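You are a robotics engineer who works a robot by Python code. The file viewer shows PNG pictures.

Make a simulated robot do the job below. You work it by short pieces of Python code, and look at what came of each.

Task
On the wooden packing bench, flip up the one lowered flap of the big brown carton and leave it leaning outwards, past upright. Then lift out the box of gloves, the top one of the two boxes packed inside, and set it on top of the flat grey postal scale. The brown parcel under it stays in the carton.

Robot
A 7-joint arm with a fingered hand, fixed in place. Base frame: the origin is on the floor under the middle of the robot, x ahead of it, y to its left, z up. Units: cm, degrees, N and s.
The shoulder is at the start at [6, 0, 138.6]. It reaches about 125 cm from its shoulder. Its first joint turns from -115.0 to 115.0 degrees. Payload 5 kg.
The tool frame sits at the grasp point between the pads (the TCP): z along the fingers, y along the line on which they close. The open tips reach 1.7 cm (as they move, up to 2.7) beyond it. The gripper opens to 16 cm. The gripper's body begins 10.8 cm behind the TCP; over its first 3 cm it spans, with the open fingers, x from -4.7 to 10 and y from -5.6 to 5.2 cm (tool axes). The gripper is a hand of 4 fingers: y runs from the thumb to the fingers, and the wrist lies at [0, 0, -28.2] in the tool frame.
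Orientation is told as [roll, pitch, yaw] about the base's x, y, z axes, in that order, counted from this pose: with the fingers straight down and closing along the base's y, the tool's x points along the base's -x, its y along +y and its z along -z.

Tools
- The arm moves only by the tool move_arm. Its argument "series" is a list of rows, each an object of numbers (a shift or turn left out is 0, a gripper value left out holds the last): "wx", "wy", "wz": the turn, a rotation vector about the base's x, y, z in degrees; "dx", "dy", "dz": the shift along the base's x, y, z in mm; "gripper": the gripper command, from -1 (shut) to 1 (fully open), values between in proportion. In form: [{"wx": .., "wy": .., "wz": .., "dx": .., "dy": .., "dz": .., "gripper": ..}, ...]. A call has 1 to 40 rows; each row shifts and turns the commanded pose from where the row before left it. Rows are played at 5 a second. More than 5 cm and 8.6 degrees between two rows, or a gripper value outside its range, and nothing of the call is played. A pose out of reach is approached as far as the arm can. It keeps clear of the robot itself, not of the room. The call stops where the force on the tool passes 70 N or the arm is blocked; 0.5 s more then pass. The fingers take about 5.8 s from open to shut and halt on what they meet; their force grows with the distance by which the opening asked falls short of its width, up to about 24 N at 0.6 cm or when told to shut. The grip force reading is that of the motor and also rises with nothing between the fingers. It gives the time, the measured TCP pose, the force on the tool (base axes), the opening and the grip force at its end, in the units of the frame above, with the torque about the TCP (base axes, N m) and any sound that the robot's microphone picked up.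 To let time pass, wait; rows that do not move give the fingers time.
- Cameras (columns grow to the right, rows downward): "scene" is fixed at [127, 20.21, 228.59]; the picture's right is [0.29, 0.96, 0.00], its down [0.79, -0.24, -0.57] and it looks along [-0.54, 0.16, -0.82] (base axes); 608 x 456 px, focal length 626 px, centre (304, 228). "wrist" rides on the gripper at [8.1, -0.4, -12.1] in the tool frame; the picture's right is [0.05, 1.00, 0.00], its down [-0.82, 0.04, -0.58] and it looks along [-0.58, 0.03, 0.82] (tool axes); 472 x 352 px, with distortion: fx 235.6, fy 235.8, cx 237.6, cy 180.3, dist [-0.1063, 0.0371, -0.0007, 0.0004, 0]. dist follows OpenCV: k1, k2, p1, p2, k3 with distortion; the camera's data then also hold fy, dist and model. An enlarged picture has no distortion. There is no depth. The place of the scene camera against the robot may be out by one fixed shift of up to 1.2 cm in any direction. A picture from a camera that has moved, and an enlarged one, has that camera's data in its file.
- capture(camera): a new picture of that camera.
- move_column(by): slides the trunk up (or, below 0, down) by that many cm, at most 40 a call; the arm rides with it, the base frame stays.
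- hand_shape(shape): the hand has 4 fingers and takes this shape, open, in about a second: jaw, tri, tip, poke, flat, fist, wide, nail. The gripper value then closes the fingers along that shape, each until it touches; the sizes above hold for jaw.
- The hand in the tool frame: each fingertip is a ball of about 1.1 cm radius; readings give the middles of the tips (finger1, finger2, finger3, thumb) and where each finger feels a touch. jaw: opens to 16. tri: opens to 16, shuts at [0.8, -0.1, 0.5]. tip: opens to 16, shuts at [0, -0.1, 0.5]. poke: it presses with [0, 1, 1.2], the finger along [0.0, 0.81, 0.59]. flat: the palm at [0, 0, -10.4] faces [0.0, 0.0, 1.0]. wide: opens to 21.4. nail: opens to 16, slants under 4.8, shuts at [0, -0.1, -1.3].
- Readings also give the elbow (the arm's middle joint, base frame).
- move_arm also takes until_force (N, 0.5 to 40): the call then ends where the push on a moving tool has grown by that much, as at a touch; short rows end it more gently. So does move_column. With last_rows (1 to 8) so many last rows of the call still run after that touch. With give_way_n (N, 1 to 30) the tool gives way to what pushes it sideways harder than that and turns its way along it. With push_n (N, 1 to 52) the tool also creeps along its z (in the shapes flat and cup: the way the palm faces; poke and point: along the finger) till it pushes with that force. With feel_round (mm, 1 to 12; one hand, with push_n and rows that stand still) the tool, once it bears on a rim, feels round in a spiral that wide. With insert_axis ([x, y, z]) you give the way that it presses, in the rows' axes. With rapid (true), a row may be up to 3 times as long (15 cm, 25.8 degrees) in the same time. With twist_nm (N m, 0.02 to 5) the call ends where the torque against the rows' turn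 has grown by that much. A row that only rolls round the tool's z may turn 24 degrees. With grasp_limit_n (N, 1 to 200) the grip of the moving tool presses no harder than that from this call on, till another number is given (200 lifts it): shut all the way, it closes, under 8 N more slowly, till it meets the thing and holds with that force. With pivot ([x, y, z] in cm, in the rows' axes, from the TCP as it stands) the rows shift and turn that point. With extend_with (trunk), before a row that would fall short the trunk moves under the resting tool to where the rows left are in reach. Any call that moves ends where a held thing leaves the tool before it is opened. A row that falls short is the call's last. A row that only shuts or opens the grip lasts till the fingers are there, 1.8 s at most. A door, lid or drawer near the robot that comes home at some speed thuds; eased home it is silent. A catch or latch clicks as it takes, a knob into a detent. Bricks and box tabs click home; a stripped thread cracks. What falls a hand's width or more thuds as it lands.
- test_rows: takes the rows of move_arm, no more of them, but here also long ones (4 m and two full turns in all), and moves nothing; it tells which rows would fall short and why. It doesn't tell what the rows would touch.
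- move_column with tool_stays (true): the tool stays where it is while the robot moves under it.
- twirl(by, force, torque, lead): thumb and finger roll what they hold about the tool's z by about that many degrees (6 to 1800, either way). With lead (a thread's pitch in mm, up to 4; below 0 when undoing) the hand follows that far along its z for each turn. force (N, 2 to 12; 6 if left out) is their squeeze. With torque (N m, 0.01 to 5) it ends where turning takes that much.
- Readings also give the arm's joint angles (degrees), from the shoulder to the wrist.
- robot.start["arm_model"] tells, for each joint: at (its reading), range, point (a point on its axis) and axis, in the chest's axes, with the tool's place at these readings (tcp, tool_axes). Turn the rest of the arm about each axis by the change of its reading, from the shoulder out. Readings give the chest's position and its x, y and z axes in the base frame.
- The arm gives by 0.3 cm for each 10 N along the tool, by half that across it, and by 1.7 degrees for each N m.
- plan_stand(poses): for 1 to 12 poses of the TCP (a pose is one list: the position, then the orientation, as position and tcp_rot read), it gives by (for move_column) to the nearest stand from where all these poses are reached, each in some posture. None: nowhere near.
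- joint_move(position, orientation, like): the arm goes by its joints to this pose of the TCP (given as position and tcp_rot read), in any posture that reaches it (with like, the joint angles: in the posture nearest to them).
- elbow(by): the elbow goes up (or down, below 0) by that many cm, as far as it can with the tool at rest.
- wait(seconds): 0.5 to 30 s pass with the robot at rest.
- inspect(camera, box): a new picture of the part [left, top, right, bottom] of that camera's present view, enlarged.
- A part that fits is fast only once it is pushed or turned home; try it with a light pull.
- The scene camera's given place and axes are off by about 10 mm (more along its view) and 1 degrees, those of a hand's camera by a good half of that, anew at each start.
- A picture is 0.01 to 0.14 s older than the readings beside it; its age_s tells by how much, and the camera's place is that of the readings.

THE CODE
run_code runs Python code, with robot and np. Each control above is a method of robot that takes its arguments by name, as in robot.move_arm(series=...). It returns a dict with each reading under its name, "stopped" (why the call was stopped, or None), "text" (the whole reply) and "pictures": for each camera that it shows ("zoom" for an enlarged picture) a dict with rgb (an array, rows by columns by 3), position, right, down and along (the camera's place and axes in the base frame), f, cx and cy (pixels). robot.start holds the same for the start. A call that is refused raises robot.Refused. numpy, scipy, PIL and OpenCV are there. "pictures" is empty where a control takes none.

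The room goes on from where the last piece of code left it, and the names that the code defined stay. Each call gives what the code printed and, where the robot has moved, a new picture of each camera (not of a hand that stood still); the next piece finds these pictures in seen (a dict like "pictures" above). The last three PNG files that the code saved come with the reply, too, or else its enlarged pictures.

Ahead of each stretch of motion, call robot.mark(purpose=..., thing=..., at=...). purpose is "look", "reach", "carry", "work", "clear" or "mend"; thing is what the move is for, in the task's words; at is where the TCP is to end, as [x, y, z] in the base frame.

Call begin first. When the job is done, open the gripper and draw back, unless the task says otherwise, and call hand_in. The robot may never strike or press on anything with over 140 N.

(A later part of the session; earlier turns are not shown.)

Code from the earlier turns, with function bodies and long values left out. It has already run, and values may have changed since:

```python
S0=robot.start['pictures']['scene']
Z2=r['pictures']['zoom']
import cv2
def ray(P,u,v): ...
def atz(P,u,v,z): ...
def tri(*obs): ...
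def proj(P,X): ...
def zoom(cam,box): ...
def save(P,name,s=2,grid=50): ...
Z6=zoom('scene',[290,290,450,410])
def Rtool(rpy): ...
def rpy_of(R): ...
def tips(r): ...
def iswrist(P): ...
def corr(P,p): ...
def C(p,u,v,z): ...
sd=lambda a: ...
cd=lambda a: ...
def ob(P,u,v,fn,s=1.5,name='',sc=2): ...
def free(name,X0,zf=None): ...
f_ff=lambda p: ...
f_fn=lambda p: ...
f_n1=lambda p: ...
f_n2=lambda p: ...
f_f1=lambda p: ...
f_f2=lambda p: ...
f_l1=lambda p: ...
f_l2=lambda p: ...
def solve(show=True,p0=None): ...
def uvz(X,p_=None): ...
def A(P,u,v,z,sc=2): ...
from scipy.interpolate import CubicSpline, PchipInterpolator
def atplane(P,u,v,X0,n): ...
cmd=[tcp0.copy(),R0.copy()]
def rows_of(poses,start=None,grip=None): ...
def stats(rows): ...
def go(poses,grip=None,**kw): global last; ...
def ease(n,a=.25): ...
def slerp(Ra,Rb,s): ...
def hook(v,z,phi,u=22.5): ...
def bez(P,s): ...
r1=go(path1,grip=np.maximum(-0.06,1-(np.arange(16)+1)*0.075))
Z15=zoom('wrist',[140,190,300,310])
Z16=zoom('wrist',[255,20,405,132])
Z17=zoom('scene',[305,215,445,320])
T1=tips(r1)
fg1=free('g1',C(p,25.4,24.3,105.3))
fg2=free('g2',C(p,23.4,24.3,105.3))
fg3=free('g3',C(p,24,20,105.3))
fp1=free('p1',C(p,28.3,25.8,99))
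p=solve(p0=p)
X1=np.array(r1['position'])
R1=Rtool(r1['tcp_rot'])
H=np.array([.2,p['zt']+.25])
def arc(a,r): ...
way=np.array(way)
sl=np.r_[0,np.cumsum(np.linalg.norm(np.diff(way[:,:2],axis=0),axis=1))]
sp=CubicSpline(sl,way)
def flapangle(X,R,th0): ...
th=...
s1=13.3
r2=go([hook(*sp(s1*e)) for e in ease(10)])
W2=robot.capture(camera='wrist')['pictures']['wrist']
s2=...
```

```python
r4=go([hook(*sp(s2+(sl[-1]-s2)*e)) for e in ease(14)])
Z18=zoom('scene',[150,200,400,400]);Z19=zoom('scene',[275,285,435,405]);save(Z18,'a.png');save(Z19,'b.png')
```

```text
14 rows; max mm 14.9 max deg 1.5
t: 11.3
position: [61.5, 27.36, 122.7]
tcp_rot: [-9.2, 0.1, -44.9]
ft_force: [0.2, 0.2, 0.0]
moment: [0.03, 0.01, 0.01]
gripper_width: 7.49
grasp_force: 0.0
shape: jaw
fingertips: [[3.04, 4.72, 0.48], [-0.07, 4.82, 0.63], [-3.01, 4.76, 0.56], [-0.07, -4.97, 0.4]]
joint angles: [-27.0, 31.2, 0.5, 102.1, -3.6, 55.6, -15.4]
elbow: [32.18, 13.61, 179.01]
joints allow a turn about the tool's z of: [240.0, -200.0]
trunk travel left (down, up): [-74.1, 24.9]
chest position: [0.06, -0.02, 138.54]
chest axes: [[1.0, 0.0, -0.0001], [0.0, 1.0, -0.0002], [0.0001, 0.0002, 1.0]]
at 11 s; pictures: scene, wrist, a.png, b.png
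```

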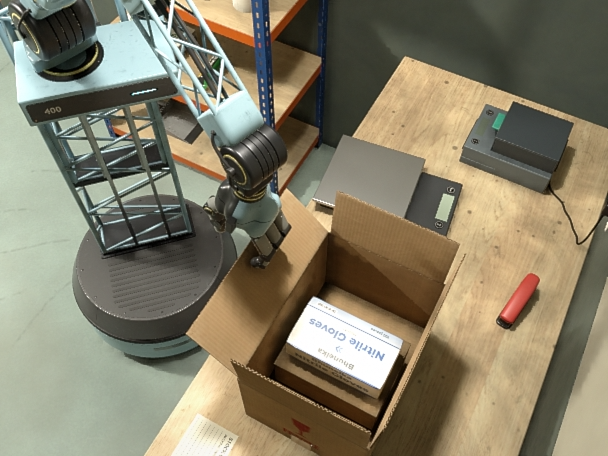

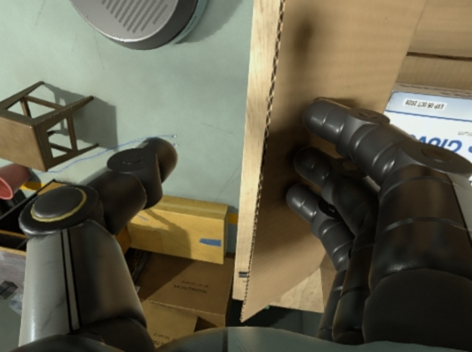

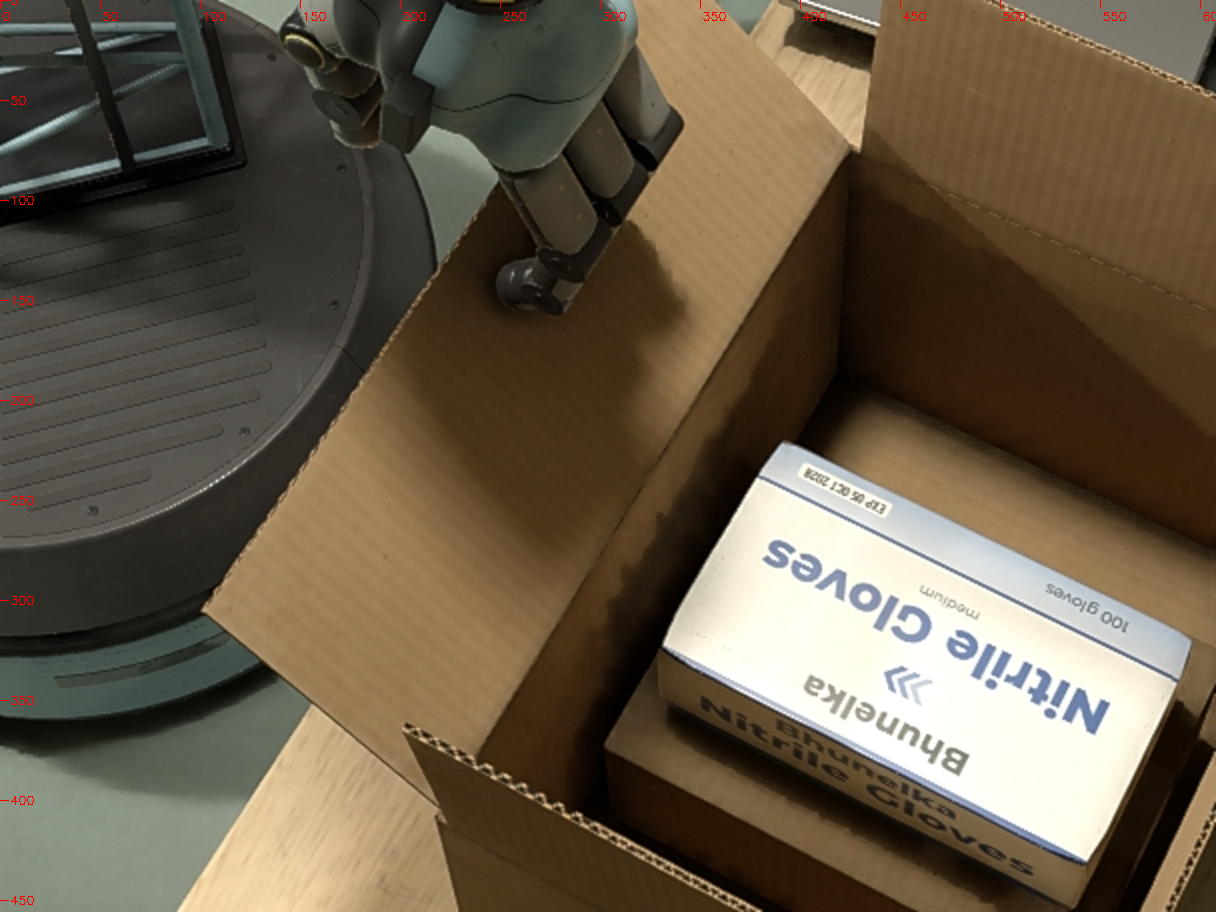

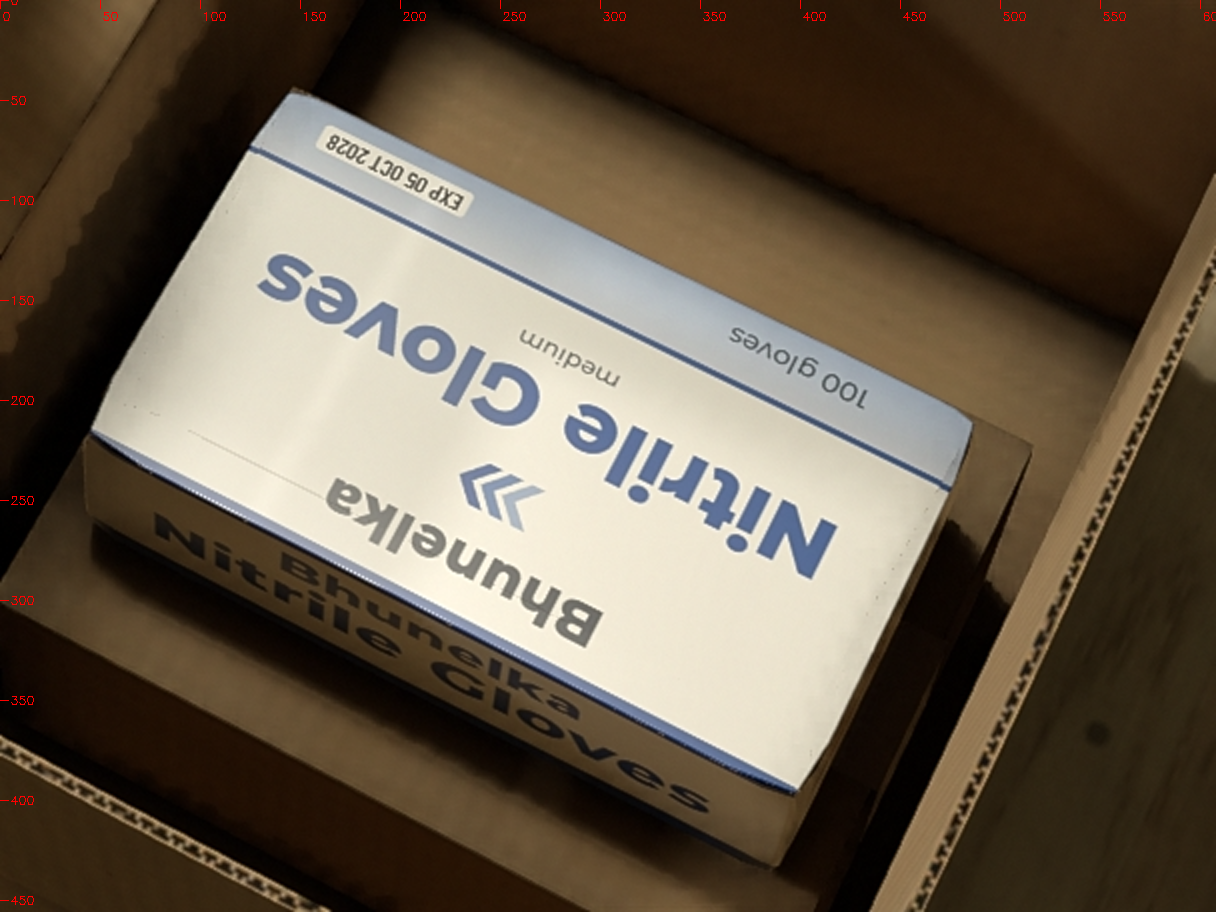

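```python
def flap_from(P,u,v):
    U=C(p,1,0,0)-C(p,0,0,0);X=uvz(atplane(corr(P,p),u/2,v/2,C(p,p['g'],0,0),U))[1:]-H
    return np.degrees(np.arctan2(X[1],X[0])).round(1),np.linalg.norm(X).round(1)
print('flap',flap_from(Z18,203,609))
print('box top',[A(Z19,u,v,106.7) for u,v in((293,88),(973,421),(797,794),(90,433))])
print('box bottom',[A(Z19,u,v,99.9) for u,v in((92,525),(777,869))])
robot.mark(purpose='clear',thing='lowered flap of the big brown carton',at=hook(-4.2,125.5,8)[0].round(1).tolist())
a=sp(sl[-1]);b=np.array([-4.2,125.5,8])
r5=go([hook(*(a+(b-a)*e)) for e in ease(4)])
Z20=zoom('scene',[150,200,400,400]);save(Z20,'a.png')
```

```text
flap (np.float64(140.7), np.float64(13.6))
box top [array([ 24.83,   3.27, 106.7 ]), array([ 24.73,  24.1 , 106.7 ]), array([ 13.1,  24.2, 106.7]), array([ 13.09,   3.28, 106.7 ])]
box bottom [array([13.09,  3.18, 99.9 ]), array([13.34, 24.28, 99.9 ])]
4 rows; max mm 14.8 max deg 0.3
t: 12.5
position: [63.34, 29.16, 126.74]
tcp_rot: [-8.2, 0.2, -45.0]
ft_force: [-0.3, -0.1, 0.2]
moment: [-0.02, 0.02, 0.02]
gripper_width: 7.49
grasp_force: 0.1
shape: jaw
fingertips: [[3.04, 4.72, 0.48], [-0.07, 4.82, 0.63], [-3.01, 4.76, 0.56], [-0.07, -4.97, 0.4]]
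joint angles: [-27.2, 30.3, 1.0, 97.4, -3.2, 60.1, -15.3]
elbow: [31.79, 13.18, 179.52]
joints allow a turn about the tool's z of: [240.0, -200.0]
trunk travel left (down, up): [-74.1, 24.9]
chest position: [0.07, 0.0, 138.54]
chest axes: [[1.0, 0.0, -0.0002], [0.0, 1.0, -0.0004], [0.0002, 0.0004, 1.0]]
at 13 s; pictures: scene, wrist, a.png
```

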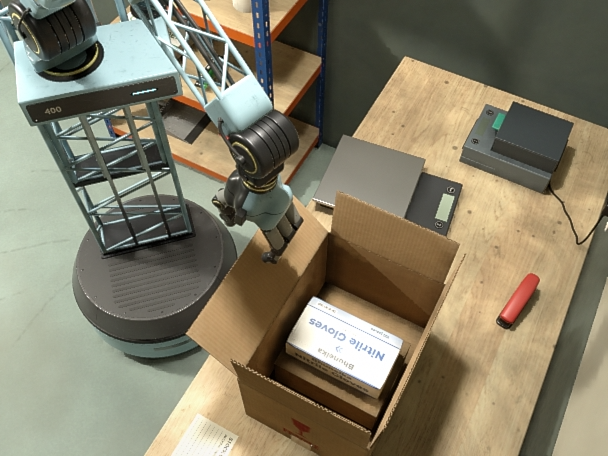

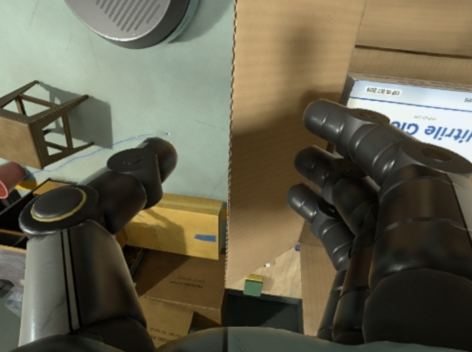

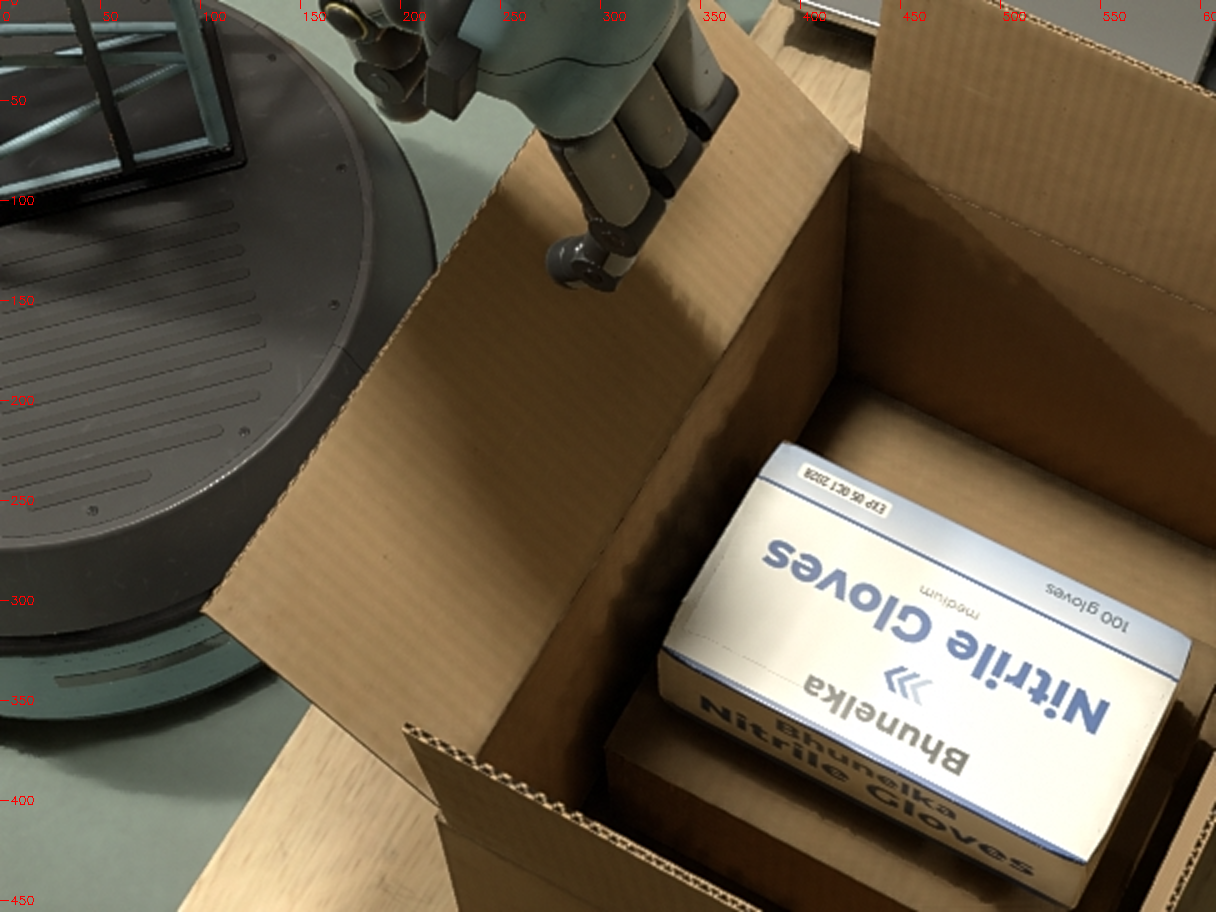

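```python
Rg=Rtool([0,0,p['yaw']]);Xg=C(p,18.95+.1,13.72,103.7);Xp=Xg+[0,0,14]
Xa,Ra=cmd[0].copy(),cmd[1].copy()
n=17;ss=ease(n);sr=np.r_[ease(n-2),1,1]
path=[(bez([Xa,C(p,21,0,132),Xp+[0,0,12],Xp],s),slerp(Ra,Rg,q)) for s,q in zip(ss,sr)]
for X,R in path[::2]: print(uvz(X),uvz(X+R@[-3,9.1,.6]),uvz(X+R@[0,-9.3,.4]))
sc=[atz(corr(Z2,p),u,v,93.8) for u,v in((157,78),(416,154),(61,281))];print(np.round(sc,1),'rack',atz(corr(S0,p),273,210,0),atz(corr(S0,p),320,148,0))
Xs=(sc[1]+sc[2])/2
t=robot.test_rows(series=rows_of(path+[(Xg,Rg),(Xg+[0,0,31],Rg),(Xs+[0,0,38],Rg),(Xs+[0,0,3],Rg)]))['text'];print(t)
if t.startswith('every row'):
    robot.mark(purpose='reach',thing='box of gloves',at=Xg.round(1).tolist())
    r6=go(path,grip=np.minimum(1,-0.06+(np.arange(n)+1)*0.075))
```

```text
[ 22.44  -8.52 126.96] [ 19.68   0.49 125.12] [ 22.19 -17.78 127.85]
[ 22.    -5.86 128.19] [ 20.97   3.53 126.44] [ 20.05 -14.93 128.94]
[ 21.34  -1.65 129.24] [ 22.72   7.72 127.65] [ 17.16  -9.95 129.78]
[ 20.67   2.68 129.32] [ 24.41  11.42 127.94] [ 14.52  -4.3  129.62]
[ 20.07   6.71 128.36] [ 25.92  14.24 127.21] [ 12.35   1.51 128.43]
[ 19.57  10.11 126.32] [ 27.15  15.93 125.41] [ 10.79   7.03 126.17]
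[ 19.22  12.54 123.16] [ 27.97  16.44 122.47] [  9.96  11.6  122.83]
[ 19.06  13.62 119.45] [ 28.16  16.62 118.85] [  9.76  13.62 119.05]
[ 19.05  13.72 117.7 ] [ 28.15  16.72 117.1 ] [  9.75  13.72 117.3 ]
[[18.4 64.3 93.8]
 [33.  83.  93.8]
 [37.1 49.5 93.8]] rack [-25.70020133  52.05714645   0.        ] [-5.34544453e+01  8.25142444e+01  2.84217094e-14]
every row is in reach
fingertips at the last pose, as now bent (base frame): [[29.6, 67.5, 96.2], [31.7, 69.7, 96.2], [33.9, 71.8, 96.2], [38.7, 62.7, 96.4]]
17 rows; max mm 22.4 max deg 7.4
t: 16.4
position: [81.77, 42.65, 117.77]
tcp_rot: [-0.1, 0.0, 44.9]
ft_force: [0.8, 0.0, -0.5]
moment: [0.02, 0.01, -0.01]
gripper_width: 15.88
grasp_force: 0.0
shape: jaw
fingertips: [[3.08, 9.0, 0.52], [0.04, 9.0, 0.59], [-3.01, 8.99, 0.61], [-0.05, -8.97, 0.48]]
joint angles: [-19.6, 57.5, 20.4, 60.7, -19.2, 64.8, -95.6]
elbow: [47.0, 16.3, 161.94]
joints allow a turn about the tool's z of: [300.0, -90.0]
trunk travel left (down, up): [-74.1, 24.9]
chest position: [0.06, -0.01, 138.55]
chest axes: [[1.0, 0.0, -0.0001], [0.0, 1.0, -0.0003], [0.0001, 0.0003, 1.0]]
at 16 s; pictures: scene, wrist
```

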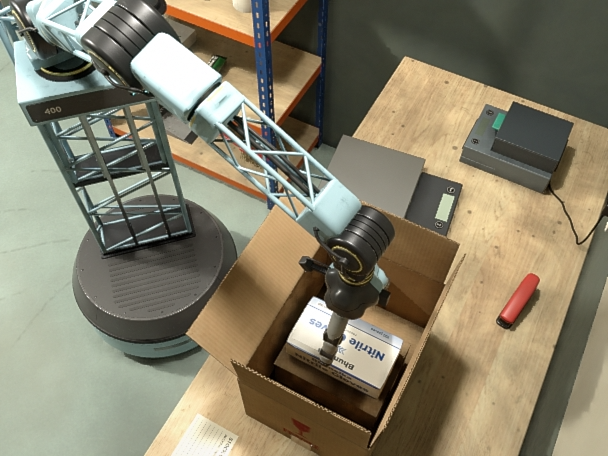

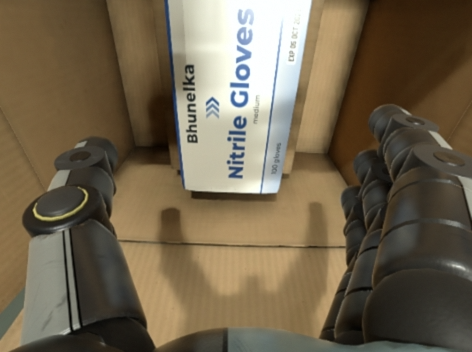

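```python
W3=seen['wrist'];Z21=zoom('wrist',[100,0,380,208]);Q=dict(Z21);im=Z21['rgb'].copy()
pts=proj(corr(Z21,p),[C(p,u,v,106.7) for u,v in((24.8,3.27),(24.8,24.15),(13.1,24.2),(13.1,3.28))]);print(pts*2)
cv2.polylines(im,[(pts*16).astype(np.int32)],True,(255,0,0),1,cv2.LINE_AA,4);Q['rgb']=im;save(Q,'a.png')
Z22=zoom('scene',[385,150,485,225]);save(Z22,'b.png')
```

```text
[[722.68168182 -45.18386113]
 [591.59226533 646.08308632]
 [298.33687268 635.93157074]
 [224.22373808 -76.92850436]]
at 16 s; pictures: a.png, b.png
```

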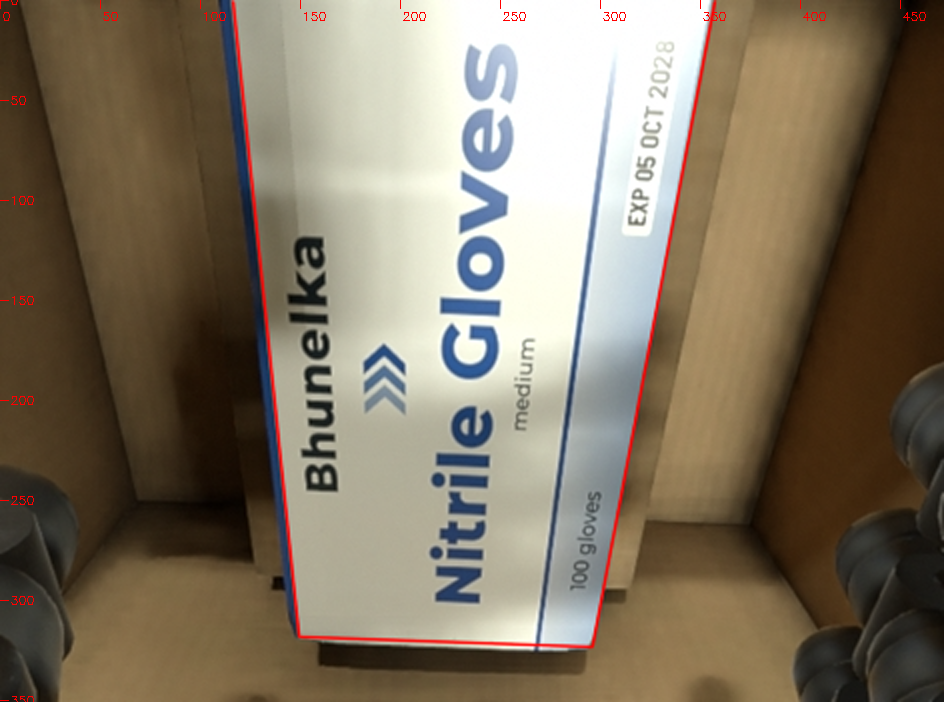

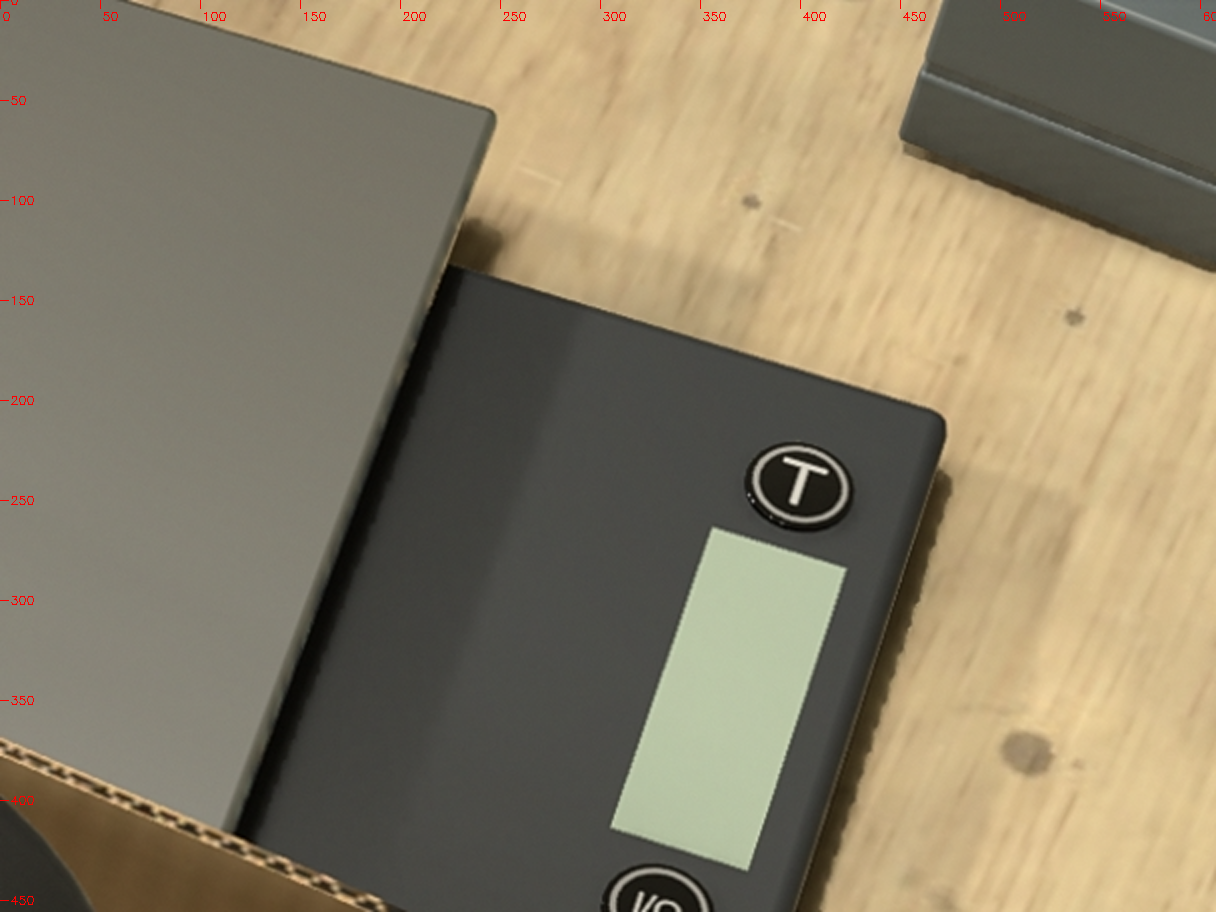

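```python
Xg=C(p,18.9,13.75,103.7);Xa=cmd[0].copy()
robot.mark(purpose='reach',thing='box of gloves',at=Xg.round(1).tolist())
r7=go([(Xa+(Xg-Xa)*e,Rg) for e in ease(9)],grip=1)
if not r7['stopped'] and np.linalg.norm(r7['ft_force'])<3:
    r8=go([(Xg,Rg)]*2,grip=-1,grasp_limit_n=18)
```

```text
9 rows; max mm 19.0 max deg 0.0
t: 18.7
position: [81.87, 42.42, 103.78]
tcp_rot: [-0.1, 0.0, 44.9]
ft_force: [0.3, 0.4, -0.3]
moment: [-0.01, 0.01, 0.0]
gripper_width: 16.01
grasp_force: 0.0
shape: jaw
fingertips: [[3.01, 9.12, 0.64], [0.0, 9.04, 0.64], [-3.04, 9.15, 0.62], [0.09, -9.27, 0.37]]
joint angles: [-20.2, 66.6, 18.7, 60.9, -21.1, 55.6, -94.7]
elbow: [49.74, 17.61, 154.79]
joints allow a turn about the tool's z of: [300.0, -90.0]
trunk travel left (down, up): [-74.1, 24.9]
chest position: [0.05, -0.02, 138.55]
chest axes: [[1.0, 0.0, -0.0001], [0.0, 1.0, -0.0002], [0.0001, 0.0002, 1.0]]
2 rows; max mm 0.0 max deg 0.0
t: 21.1
position: [81.87, 42.42, 103.78]
tcp_rot: [0.2, 0.0, 44.9]
ft_force: [0.9, -0.4, 0.2]
mean force: [-0.22, 0.09, 0.12]
moment: [0.14, 0.13, 0.04]
gripper_width: 11.57
grasp_force: 18.1
shape: jaw
fingertips: [[2.97, 6.73, 0.6], [-0.03, 6.72, 0.6], [-3.01, 6.72, 0.69], [0.03, -7.11, 0.45]]
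touch: [[2.93, 5.84, 0.64], [-0.03, 5.89, 0.62], [-2.97, 5.91, 0.75], [-0.02, -6.08, -2.32]]
joint angles: [-20.1, 66.6, 18.9, 60.8, -21.0, 55.7, -94.9]
elbow: [50.34, 17.48, 154.28]
joints allow a turn about the tool's z of: [300.0, -90.0]
trunk travel left (down, up): [-74.1, 24.9]
chest position: [0.06, -0.01, 138.55]
chest axes: [[1.0, -0.0001, -0.0002], [0.0001, 1.0, -0.0003], [0.0002, 0.0003, 1.0]]
at 21 s; pictures: scene, wrist
```

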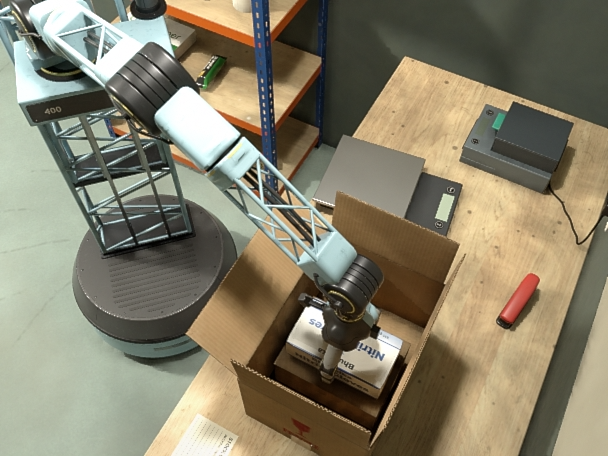

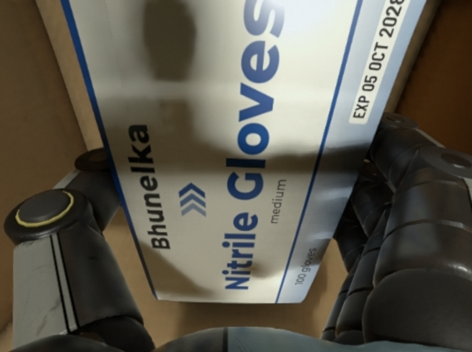

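```python
robot.mark(purpose='carry',thing='box of gloves',at=[35.0,66.3,97.6])
r9=go([(Xg+np.array([0,0,12])*e,Rg) for e in ease(9,.35)])
Z23=zoom('scene',[265,260,445,410]);save(Z23,'a.png')
```

```text
9 rows; max mm 17.9 max deg 0.0
t: 23.2
position: [82.0, 42.4, 115.65]
tcp_rot: [-0.1, 0.1, 44.9]
ft_force: [0.3, 0.6, -2.9]
moment: [0.01, -0.01, 0.01]
gripper_width: 11.48
grasp_force: 17.9
shape: jaw
fingertips: [[3.01, 6.76, 0.7], [-0.03, 6.65, 0.69], [-3.01, 6.72, 0.69], [0.03, -7.11, 0.45]]
touch: [[2.96, 5.85, 0.64], [0.0, 5.83, 0.54], [-2.95, 5.85, 0.69], [-0.02, -6.07, 0.46]]
joint angles: [-19.4, 58.7, 20.4, 61.0, -19.6, 63.4, -95.4]
elbow: [47.73, 16.33, 160.89]
joints allow a turn about the tool's z of: [300.0, -90.0]
trunk travel left (down, up): [-74.1, 24.9]
chest position: [0.1, 0.0, 138.54]
chest axes: [[1.0, 0.0, -0.0004], [0.0, 1.0, -0.0004], [0.0004, 0.0004, 1.0]]
at 23 s; pictures: scene, wrist, a.png
```

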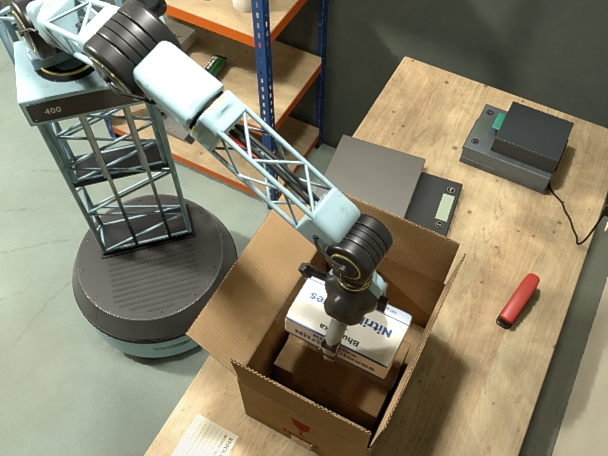

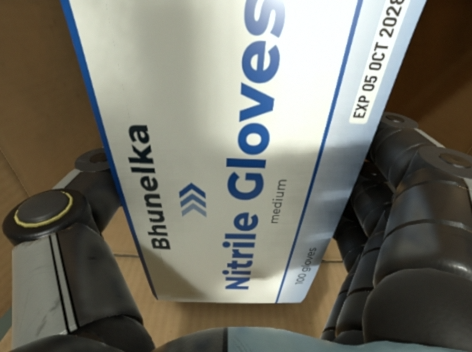

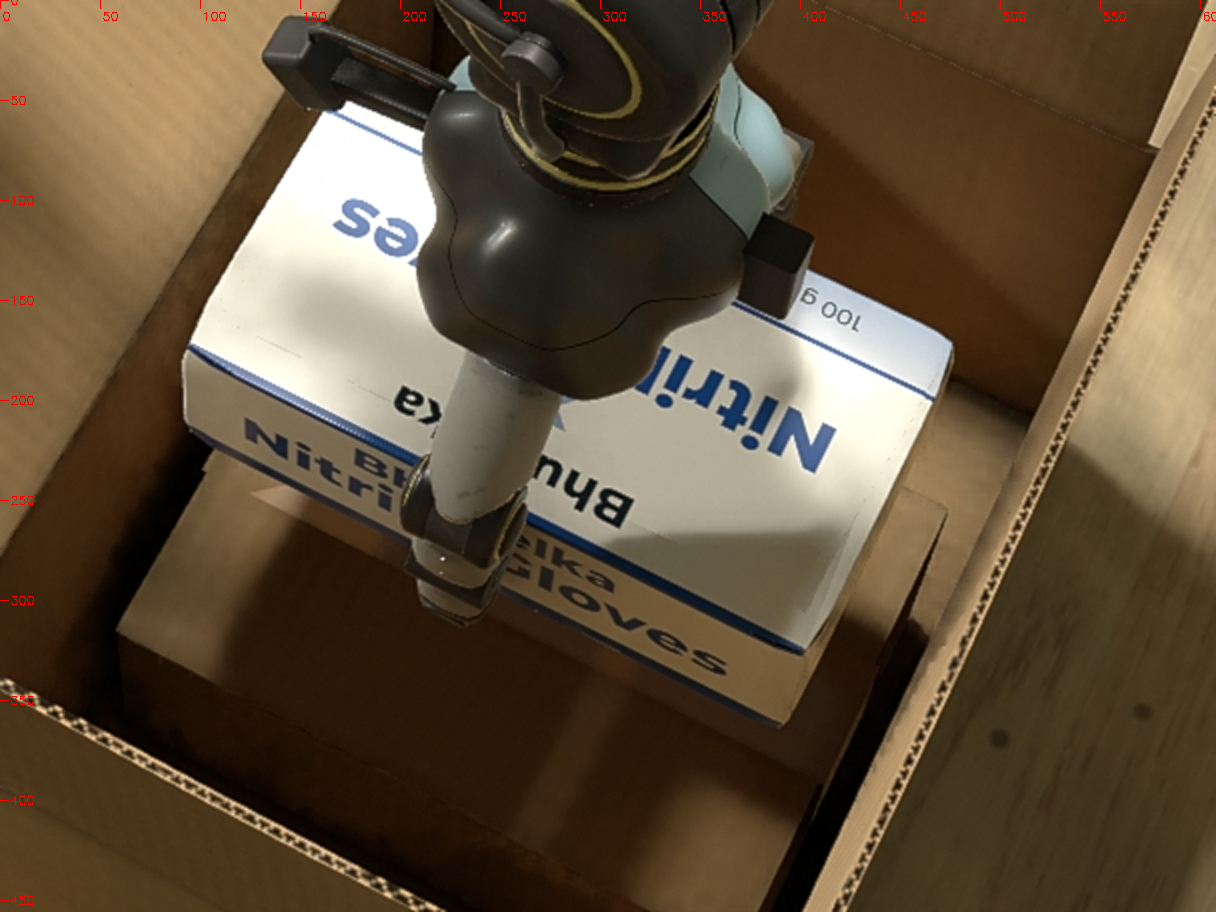

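```python
sc=[atz(corr(Z2,p),u,v,94.5) for u,v in((157,78),(416,154),(61,281))];Xs=(sc[1]+sc[2])/2;us=uvz(Xs);print(Xs,us)
Rs=Rtool([0,0,52])
w=np.array([(18.9,13.75,115.7),(19.5,13.3,124),(23,12,131),(31,9.5,134.7),(40,6.5,135.4),(50,3.2,134.2),(60,0.1,128),(us[0]-1.8,us[1]+.5,117),(us[0],us[1],104.5)])
l=np.r_[0,np.cumsum(np.linalg.norm(np.diff(w,axis=0),axis=1))];cs=CubicSpline(l,w)
path=[(C(p,*cs(l[-1]*e)),slerp(Rg,Rs,e)) for e in ease(28,.2)]
print(np.array([uvz(X) for X,R in path]))
t=robot.test_rows(series=rows_of(path))['text'];print(t)
if t.startswith('every row'):
    robot.mark(purpose='carry',thing='box of gloves',at=(Xs+[0,0,3.9]).round(1).tolist())
    r10=go(path)
```

```text
[35.54921748 66.01940149 94.5       ] [68.25 -2.38 94.5 ]
[[ 18.87  13.75 116.14]
 [ 18.84  13.72 117.47]
 [ 18.9   13.64 119.69]
 [ 19.23  13.43 122.66]
 [ 20.06  13.06 125.99]
 [ 21.52  12.5  129.13]
 [ 23.71  11.77 131.64]
 [ 26.59  10.87 133.36]
 [ 29.85   9.86 134.44]
 [ 33.17   8.8  135.06]
 [ 36.46   7.7  135.34]
 [ 39.74   6.59 135.4 ]
 [ 43.05   5.48 135.32]
 [ 46.35   4.38 135.  ]
 [ 49.6    3.33 134.32]
 [ 52.74   2.33 133.16]
 [ 55.72   1.41 131.52]
 [ 58.45   0.57 129.47]
 [ 60.87  -0.17 127.05]
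 [ 62.95  -0.8  124.3 ]
 [ 64.68  -1.34 121.3 ]
 [ 66.07  -1.76 118.1 ]
 [ 67.11  -2.08 114.76]
 [ 67.79  -2.28 111.49]
 [ 68.14  -2.38 108.61]
 [ 68.26  -2.4  106.38]
 [ 68.26  -2.39 104.98]
 [ 68.25  -2.38 104.5 ]]
every row is in reach
fingertips at the last pose, as now bent (base frame): [[28.5, 67.8, 103.9], [30.3, 70.2, 103.9], [32.2, 72.5, 103.9], [41.2, 61.7, 104.1]]
28 rows; max mm 35.8 max deg 0.3
t: 29.8
position: [35.72, 65.99, 104.59]
tcp_rot: [-0.1, 0.0, 51.9]
ft_force: [0.6, 0.0, -4.4]
moment: [-0.01, 0.02, 0.0]
gripper_width: 11.5
grasp_force: 18.3
shape: jaw
fingertips: [[3.01, 6.76, 0.7], [-0.03, 6.65, 0.69], [-3.01, 6.72, 0.69], [-0.02, -7.07, 0.37]]
touch: [[3.06, 5.66, 0.55], [0.03, 5.93, 0.61], [-3.02, 5.81, 0.72], [0.04, -6.08, 0.33]]
joint angles: [-51.8, 52.4, 20.4, 92.8, -25.8, 39.6, -56.9]
elbow: [30.72, 33.87, 165.48]
joints allow a turn about the tool's z of: [290.0, -140.0]
trunk travel left (down, up): [-74.1, 24.9]
chest position: [-0.04, 0.08, 138.48]
chest axes: [[1.0, 0.0, -0.0001], [0.0, 1.0, -0.0006], [0.0001, 0.0006, 1.0]]
at 30 s; pictures: scene, wrist
```

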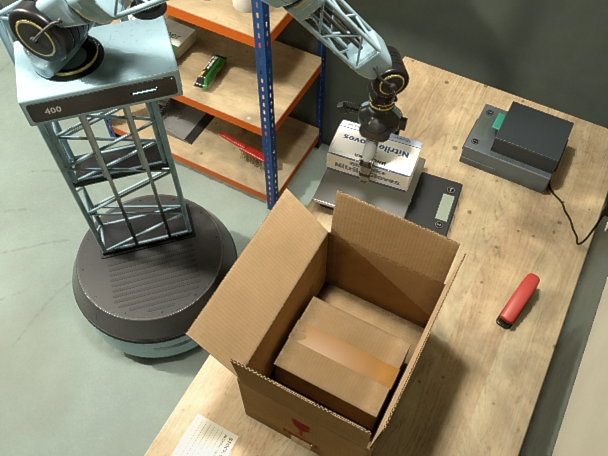

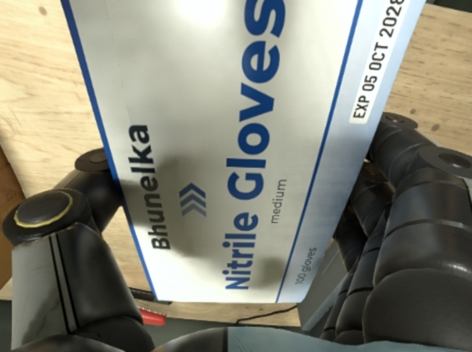

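```python
Xa=cmd[0].copy()
zs=np.cumsum([.5]*9+[.3]*14)
r11=go([(Xa-[0,0,d],Rs) for d in zs],until_force=4)
Z24=zoom('scene',[295,100,475,235]);save(Z24,'a.png')
```

```text
23 rows; max mm 5.0 max deg 0.0
t: 33.8
position: [35.54, 65.99, 98.27]
tcp_rot: [0.0, 0.1, 51.9]
ft_force: [-0.5, -1.3, -3.6]
moment: [0.02, 0.06, 0.02]
gripper_width: 11.38
grasp_force: 17.8
shape: jaw
fingertips: [[3.01, 6.76, 0.7], [-0.03, 6.65, 0.69], [-3.06, 6.72, 0.66], [-0.02, -7.07, 0.37]]
touch: [[3.05, 5.82, 0.55], [-0.06, 5.8, 0.59], [-3.01, 5.96, 0.57], [0.04, -6.06, 0.32]]
joint angles: [-53.5, 57.7, 17.8, 91.3, -26.5, 35.3, -56.4]
elbow: [31.28, 36.37, 161.88]
joints allow a turn about the tool's z of: [290.0, -140.0]
trunk travel left (down, up): [-74.1, 24.9]
chest position: [-0.05, 0.07, 138.49]
chest axes: [[1.0, 0.0, -0.0001], [0.0, 1.0, -0.0005], [0.0001, 0.0005, 1.0]]
stopped in row 18: the force on the tool changed by as much as was asked; the commanded pose now lies on the row's line, as far along as the tool got
at 34 s; pictures: scene, wrist, a.png
```

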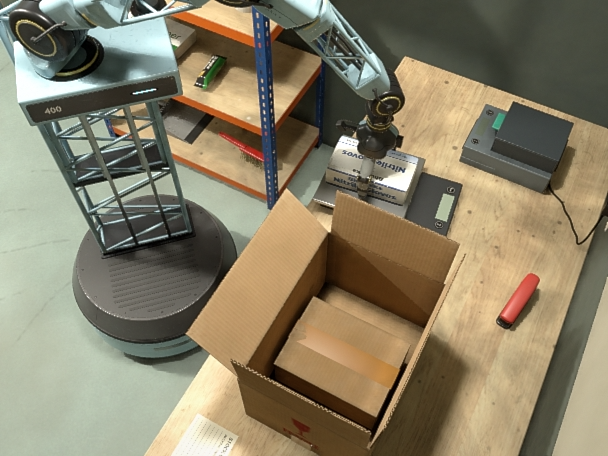

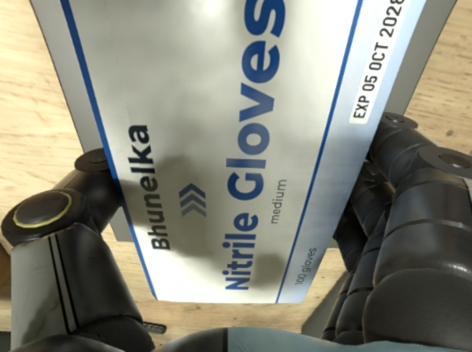

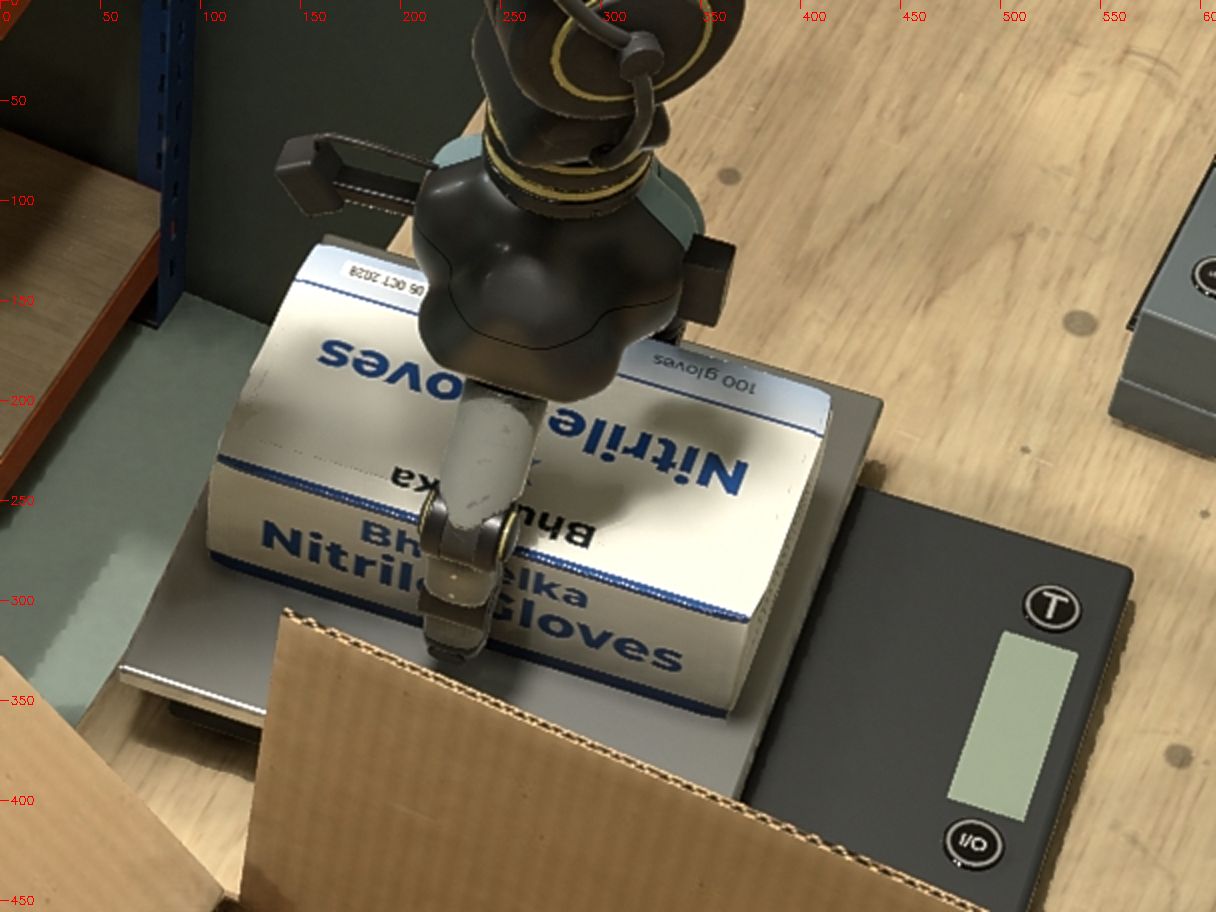

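```python
Xa,Ra=cmd[0].copy(),cmd[1].copy()
r12=go([(Xa-[0,0,.15],Ra)]*4)
```

```text
4 rows; max mm 1.5 max deg 0.0
t: 34.7
position: [35.65, 66.0, 98.06]
tcp_rot: [0.2, 0.1, 52.0]
ft_force: [-1.0, 0.3, -0.6]
mean force: [-0.59, -0.48, -0.91]
moment: [0.14, 0.23, 0.0]
gripper_width: 11.38
grasp_force: 17.9
shape: jaw
fingertips: [[3.04, 6.7, 0.57], [-0.01, 6.67, 0.65], [-3.06, 6.72, 0.66], [-0.02, -7.07, 0.37]]
touch: [[3.05, 5.87, 0.59], [0.05, 5.87, 0.59], [-3.02, 5.89, 0.58], [-0.04, -6.13, 0.29]]
joint angles: [-53.3, 57.8, 18.0, 91.2, -26.5, 35.3, -56.7]
elbow: [31.49, 36.34, 161.76]
joints allow a turn about the tool's z of: [290.0, -140.0]
trunk travel left (down, up): [-74.1, 24.9]
chest position: [-0.05, 0.05, 138.49]
chest axes: [[1.0, 0.0, -0.0001], [0.0, 1.0, -0.0004], [0.0001, 0.0004, 1.0]]
at 35 s; pictures: scene, wrist
```

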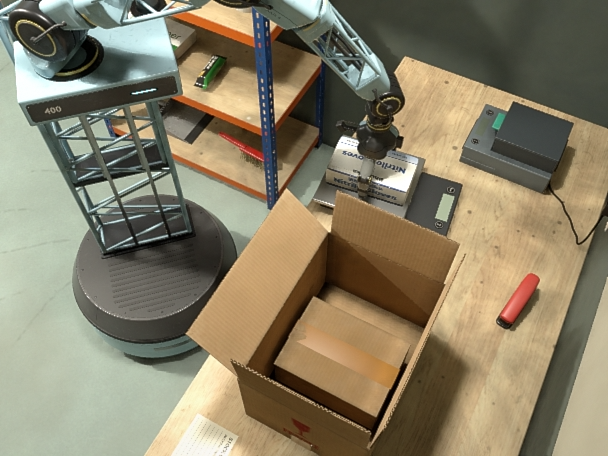

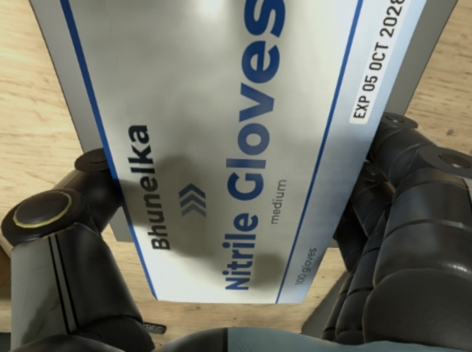

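```python
Xa,Ra=cmd[0].copy(),cmd[1].copy();Xe=Xa+[0,0,22]
robot.mark(purpose='clear',thing='box of gloves',at=Xe.round(1).tolist())
r13=go([(Xa,Ra)],grip=1)
if r13['gripper_width']>14.5:
    r14=go([(Xa+(Xe-Xa)*e,Ra) for e in ease(10,.35)],grip=1)
    Z25=zoom('scene',[295,100,475,235]);save(Z25,'a.png')
    Z26=zoom('scene',[150,200,400,400]);save(Z26,'b.png')
```

```text
1 rows; max mm 0.0 max deg 0.0
t: 36.5
position: [35.65, 65.97, 97.99]
tcp_rot: [-0.2, 0.0, 51.9]
ft_force: [0.4, -0.6, 0.1]
mean force: [0.36, 0.02, 0.53]
moment: [-0.02, 0.03, 0.03]
gripper_width: 15.98
grasp_force: 0.1
shape: jaw
fingertips: [[3.0, 9.12, 0.7], [0.04, 8.96, 0.57], [-3.03, 8.95, 0.53], [-0.04, -9.23, 0.36]]
touch: [-, -, -, [-0.02, -6.15, -3.57]]
joint angles: [-53.6, 57.9, 17.7, 91.1, -26.7, 35.3, -56.3]
elbow: [31.27, 36.53, 161.6]
joints allow a turn about the tool's z of: [290.0, -140.0]
trunk travel left (down, up): [-74.1, 24.9]
chest position: [-0.05, 0.05, 138.49]
chest axes: [[1.0, 0.0, -0.0001], [0.0, 1.0, -0.0004], [0.0001, 0.0004, 1.0]]
10 rows; max mm 29.5 max deg 0.0
t: 39.1
position: [35.68, 66.11, 119.96]
tcp_rot: [-0.1, 0.0, 51.9]
ft_force: [0.6, 0.1, 0.4]
moment: [-0.01, 0.0, 0.01]
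gripper_width: 15.98
grasp_force: 0.0
shape: jaw
fingertips: [[3.0, 9.12, 0.7], [0.04, 8.96, 0.57], [-3.03, 8.95, 0.53], [-0.04, -9.23, 0.36]]
joint angles: [-48.7, 41.1, 25.0, 91.9, -20.9, 51.7, -60.5]
elbow: [28.34, 27.99, 173.58]
joints allow a turn about the tool's z of: [280.0, -140.0]
trunk travel left (down, up): [-74.1, 24.9]
chest position: [-0.06, 0.05, 138.49]
chest axes: [[1.0, 0.0, 0.0], [0.0, 1.0, -0.0004], [0.0, 0.0004, 1.0]]
at 39 s; pictures: scene, wrist, a.png, b.png
```

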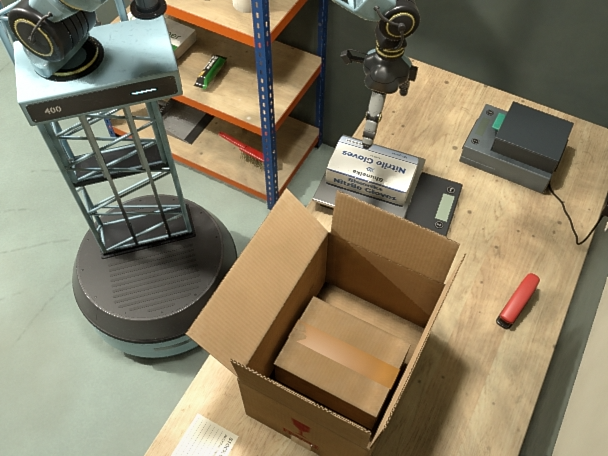

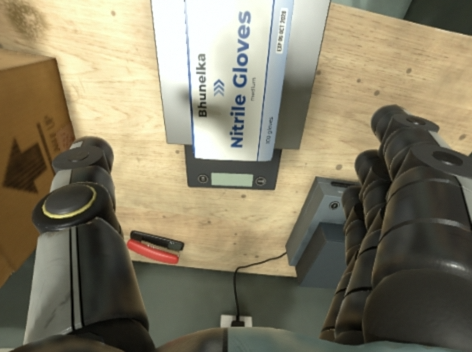

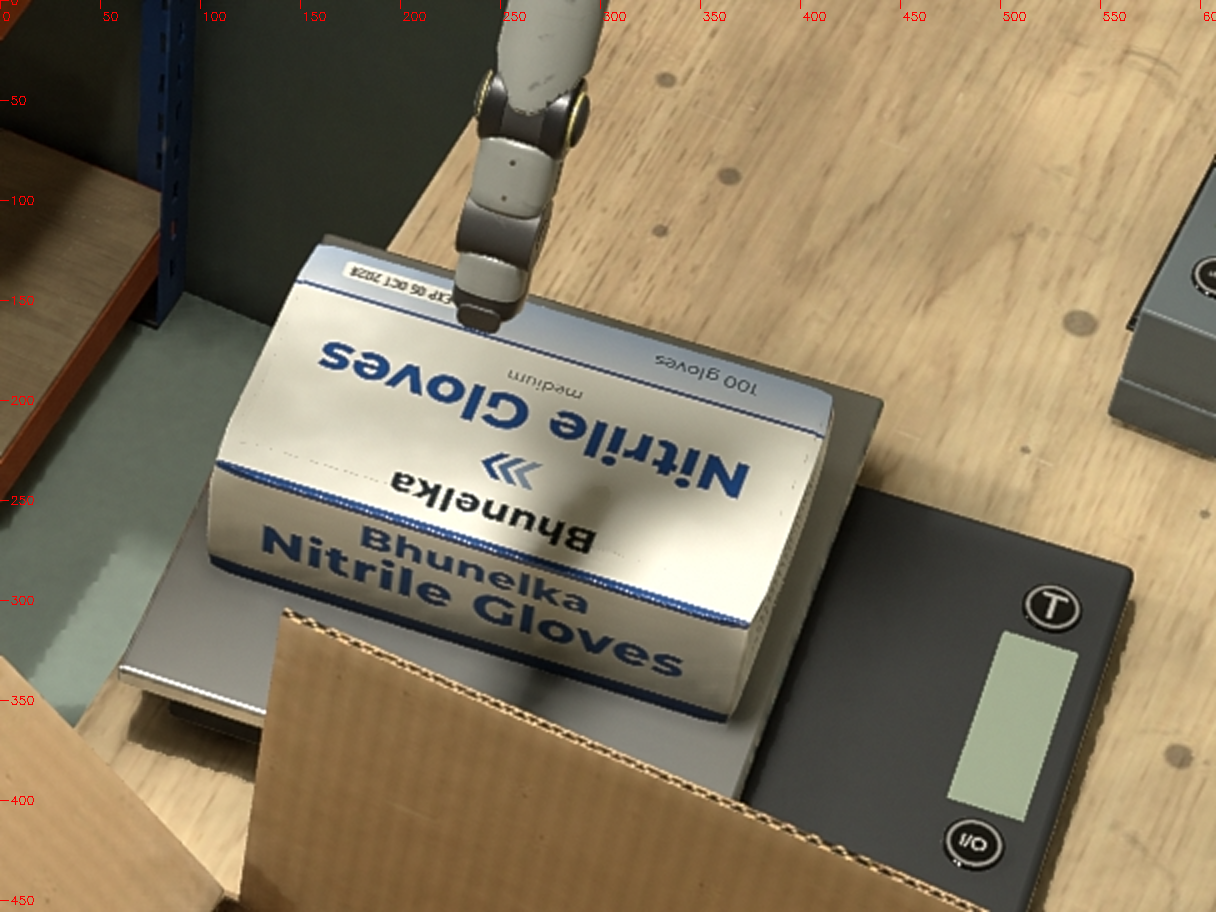

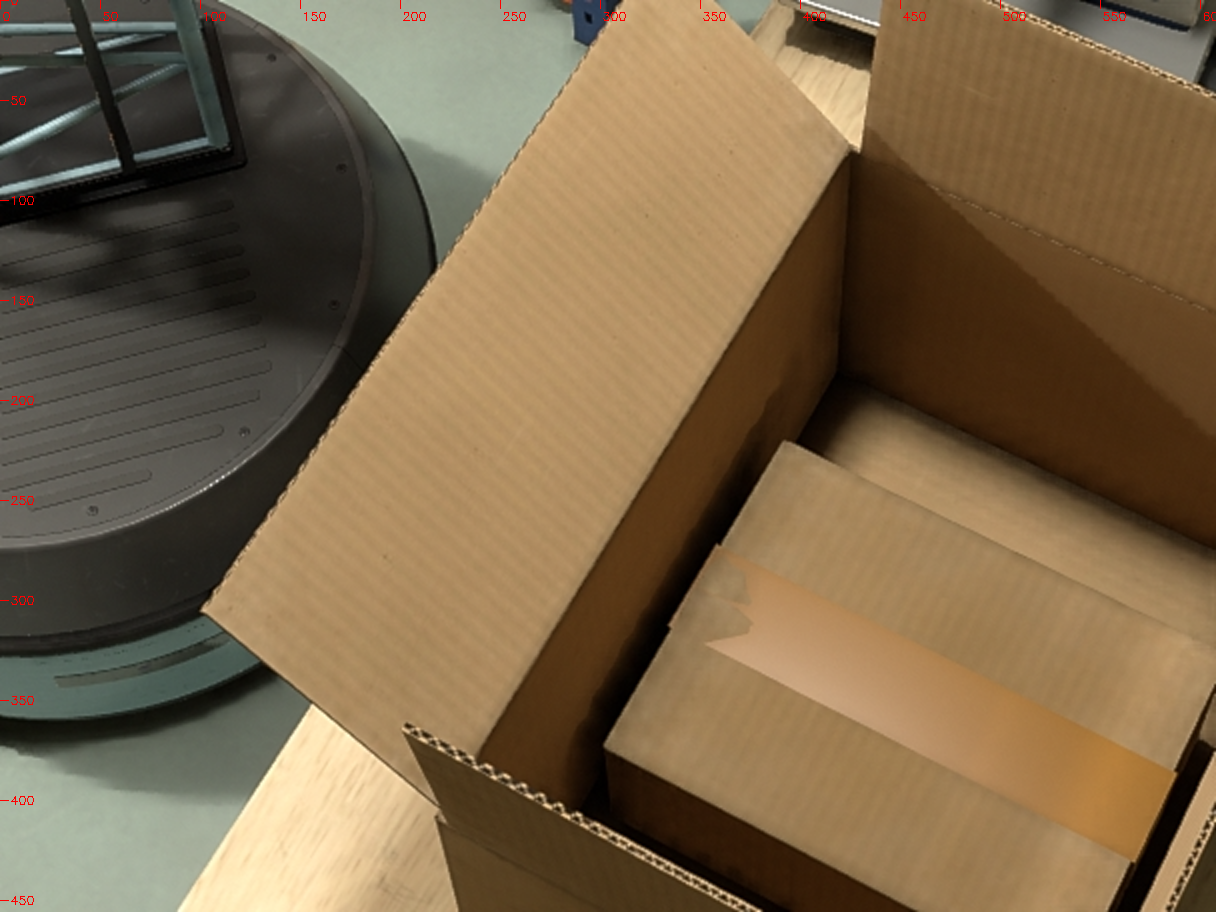

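Request:
hand_in()

```text
Handed in.
```

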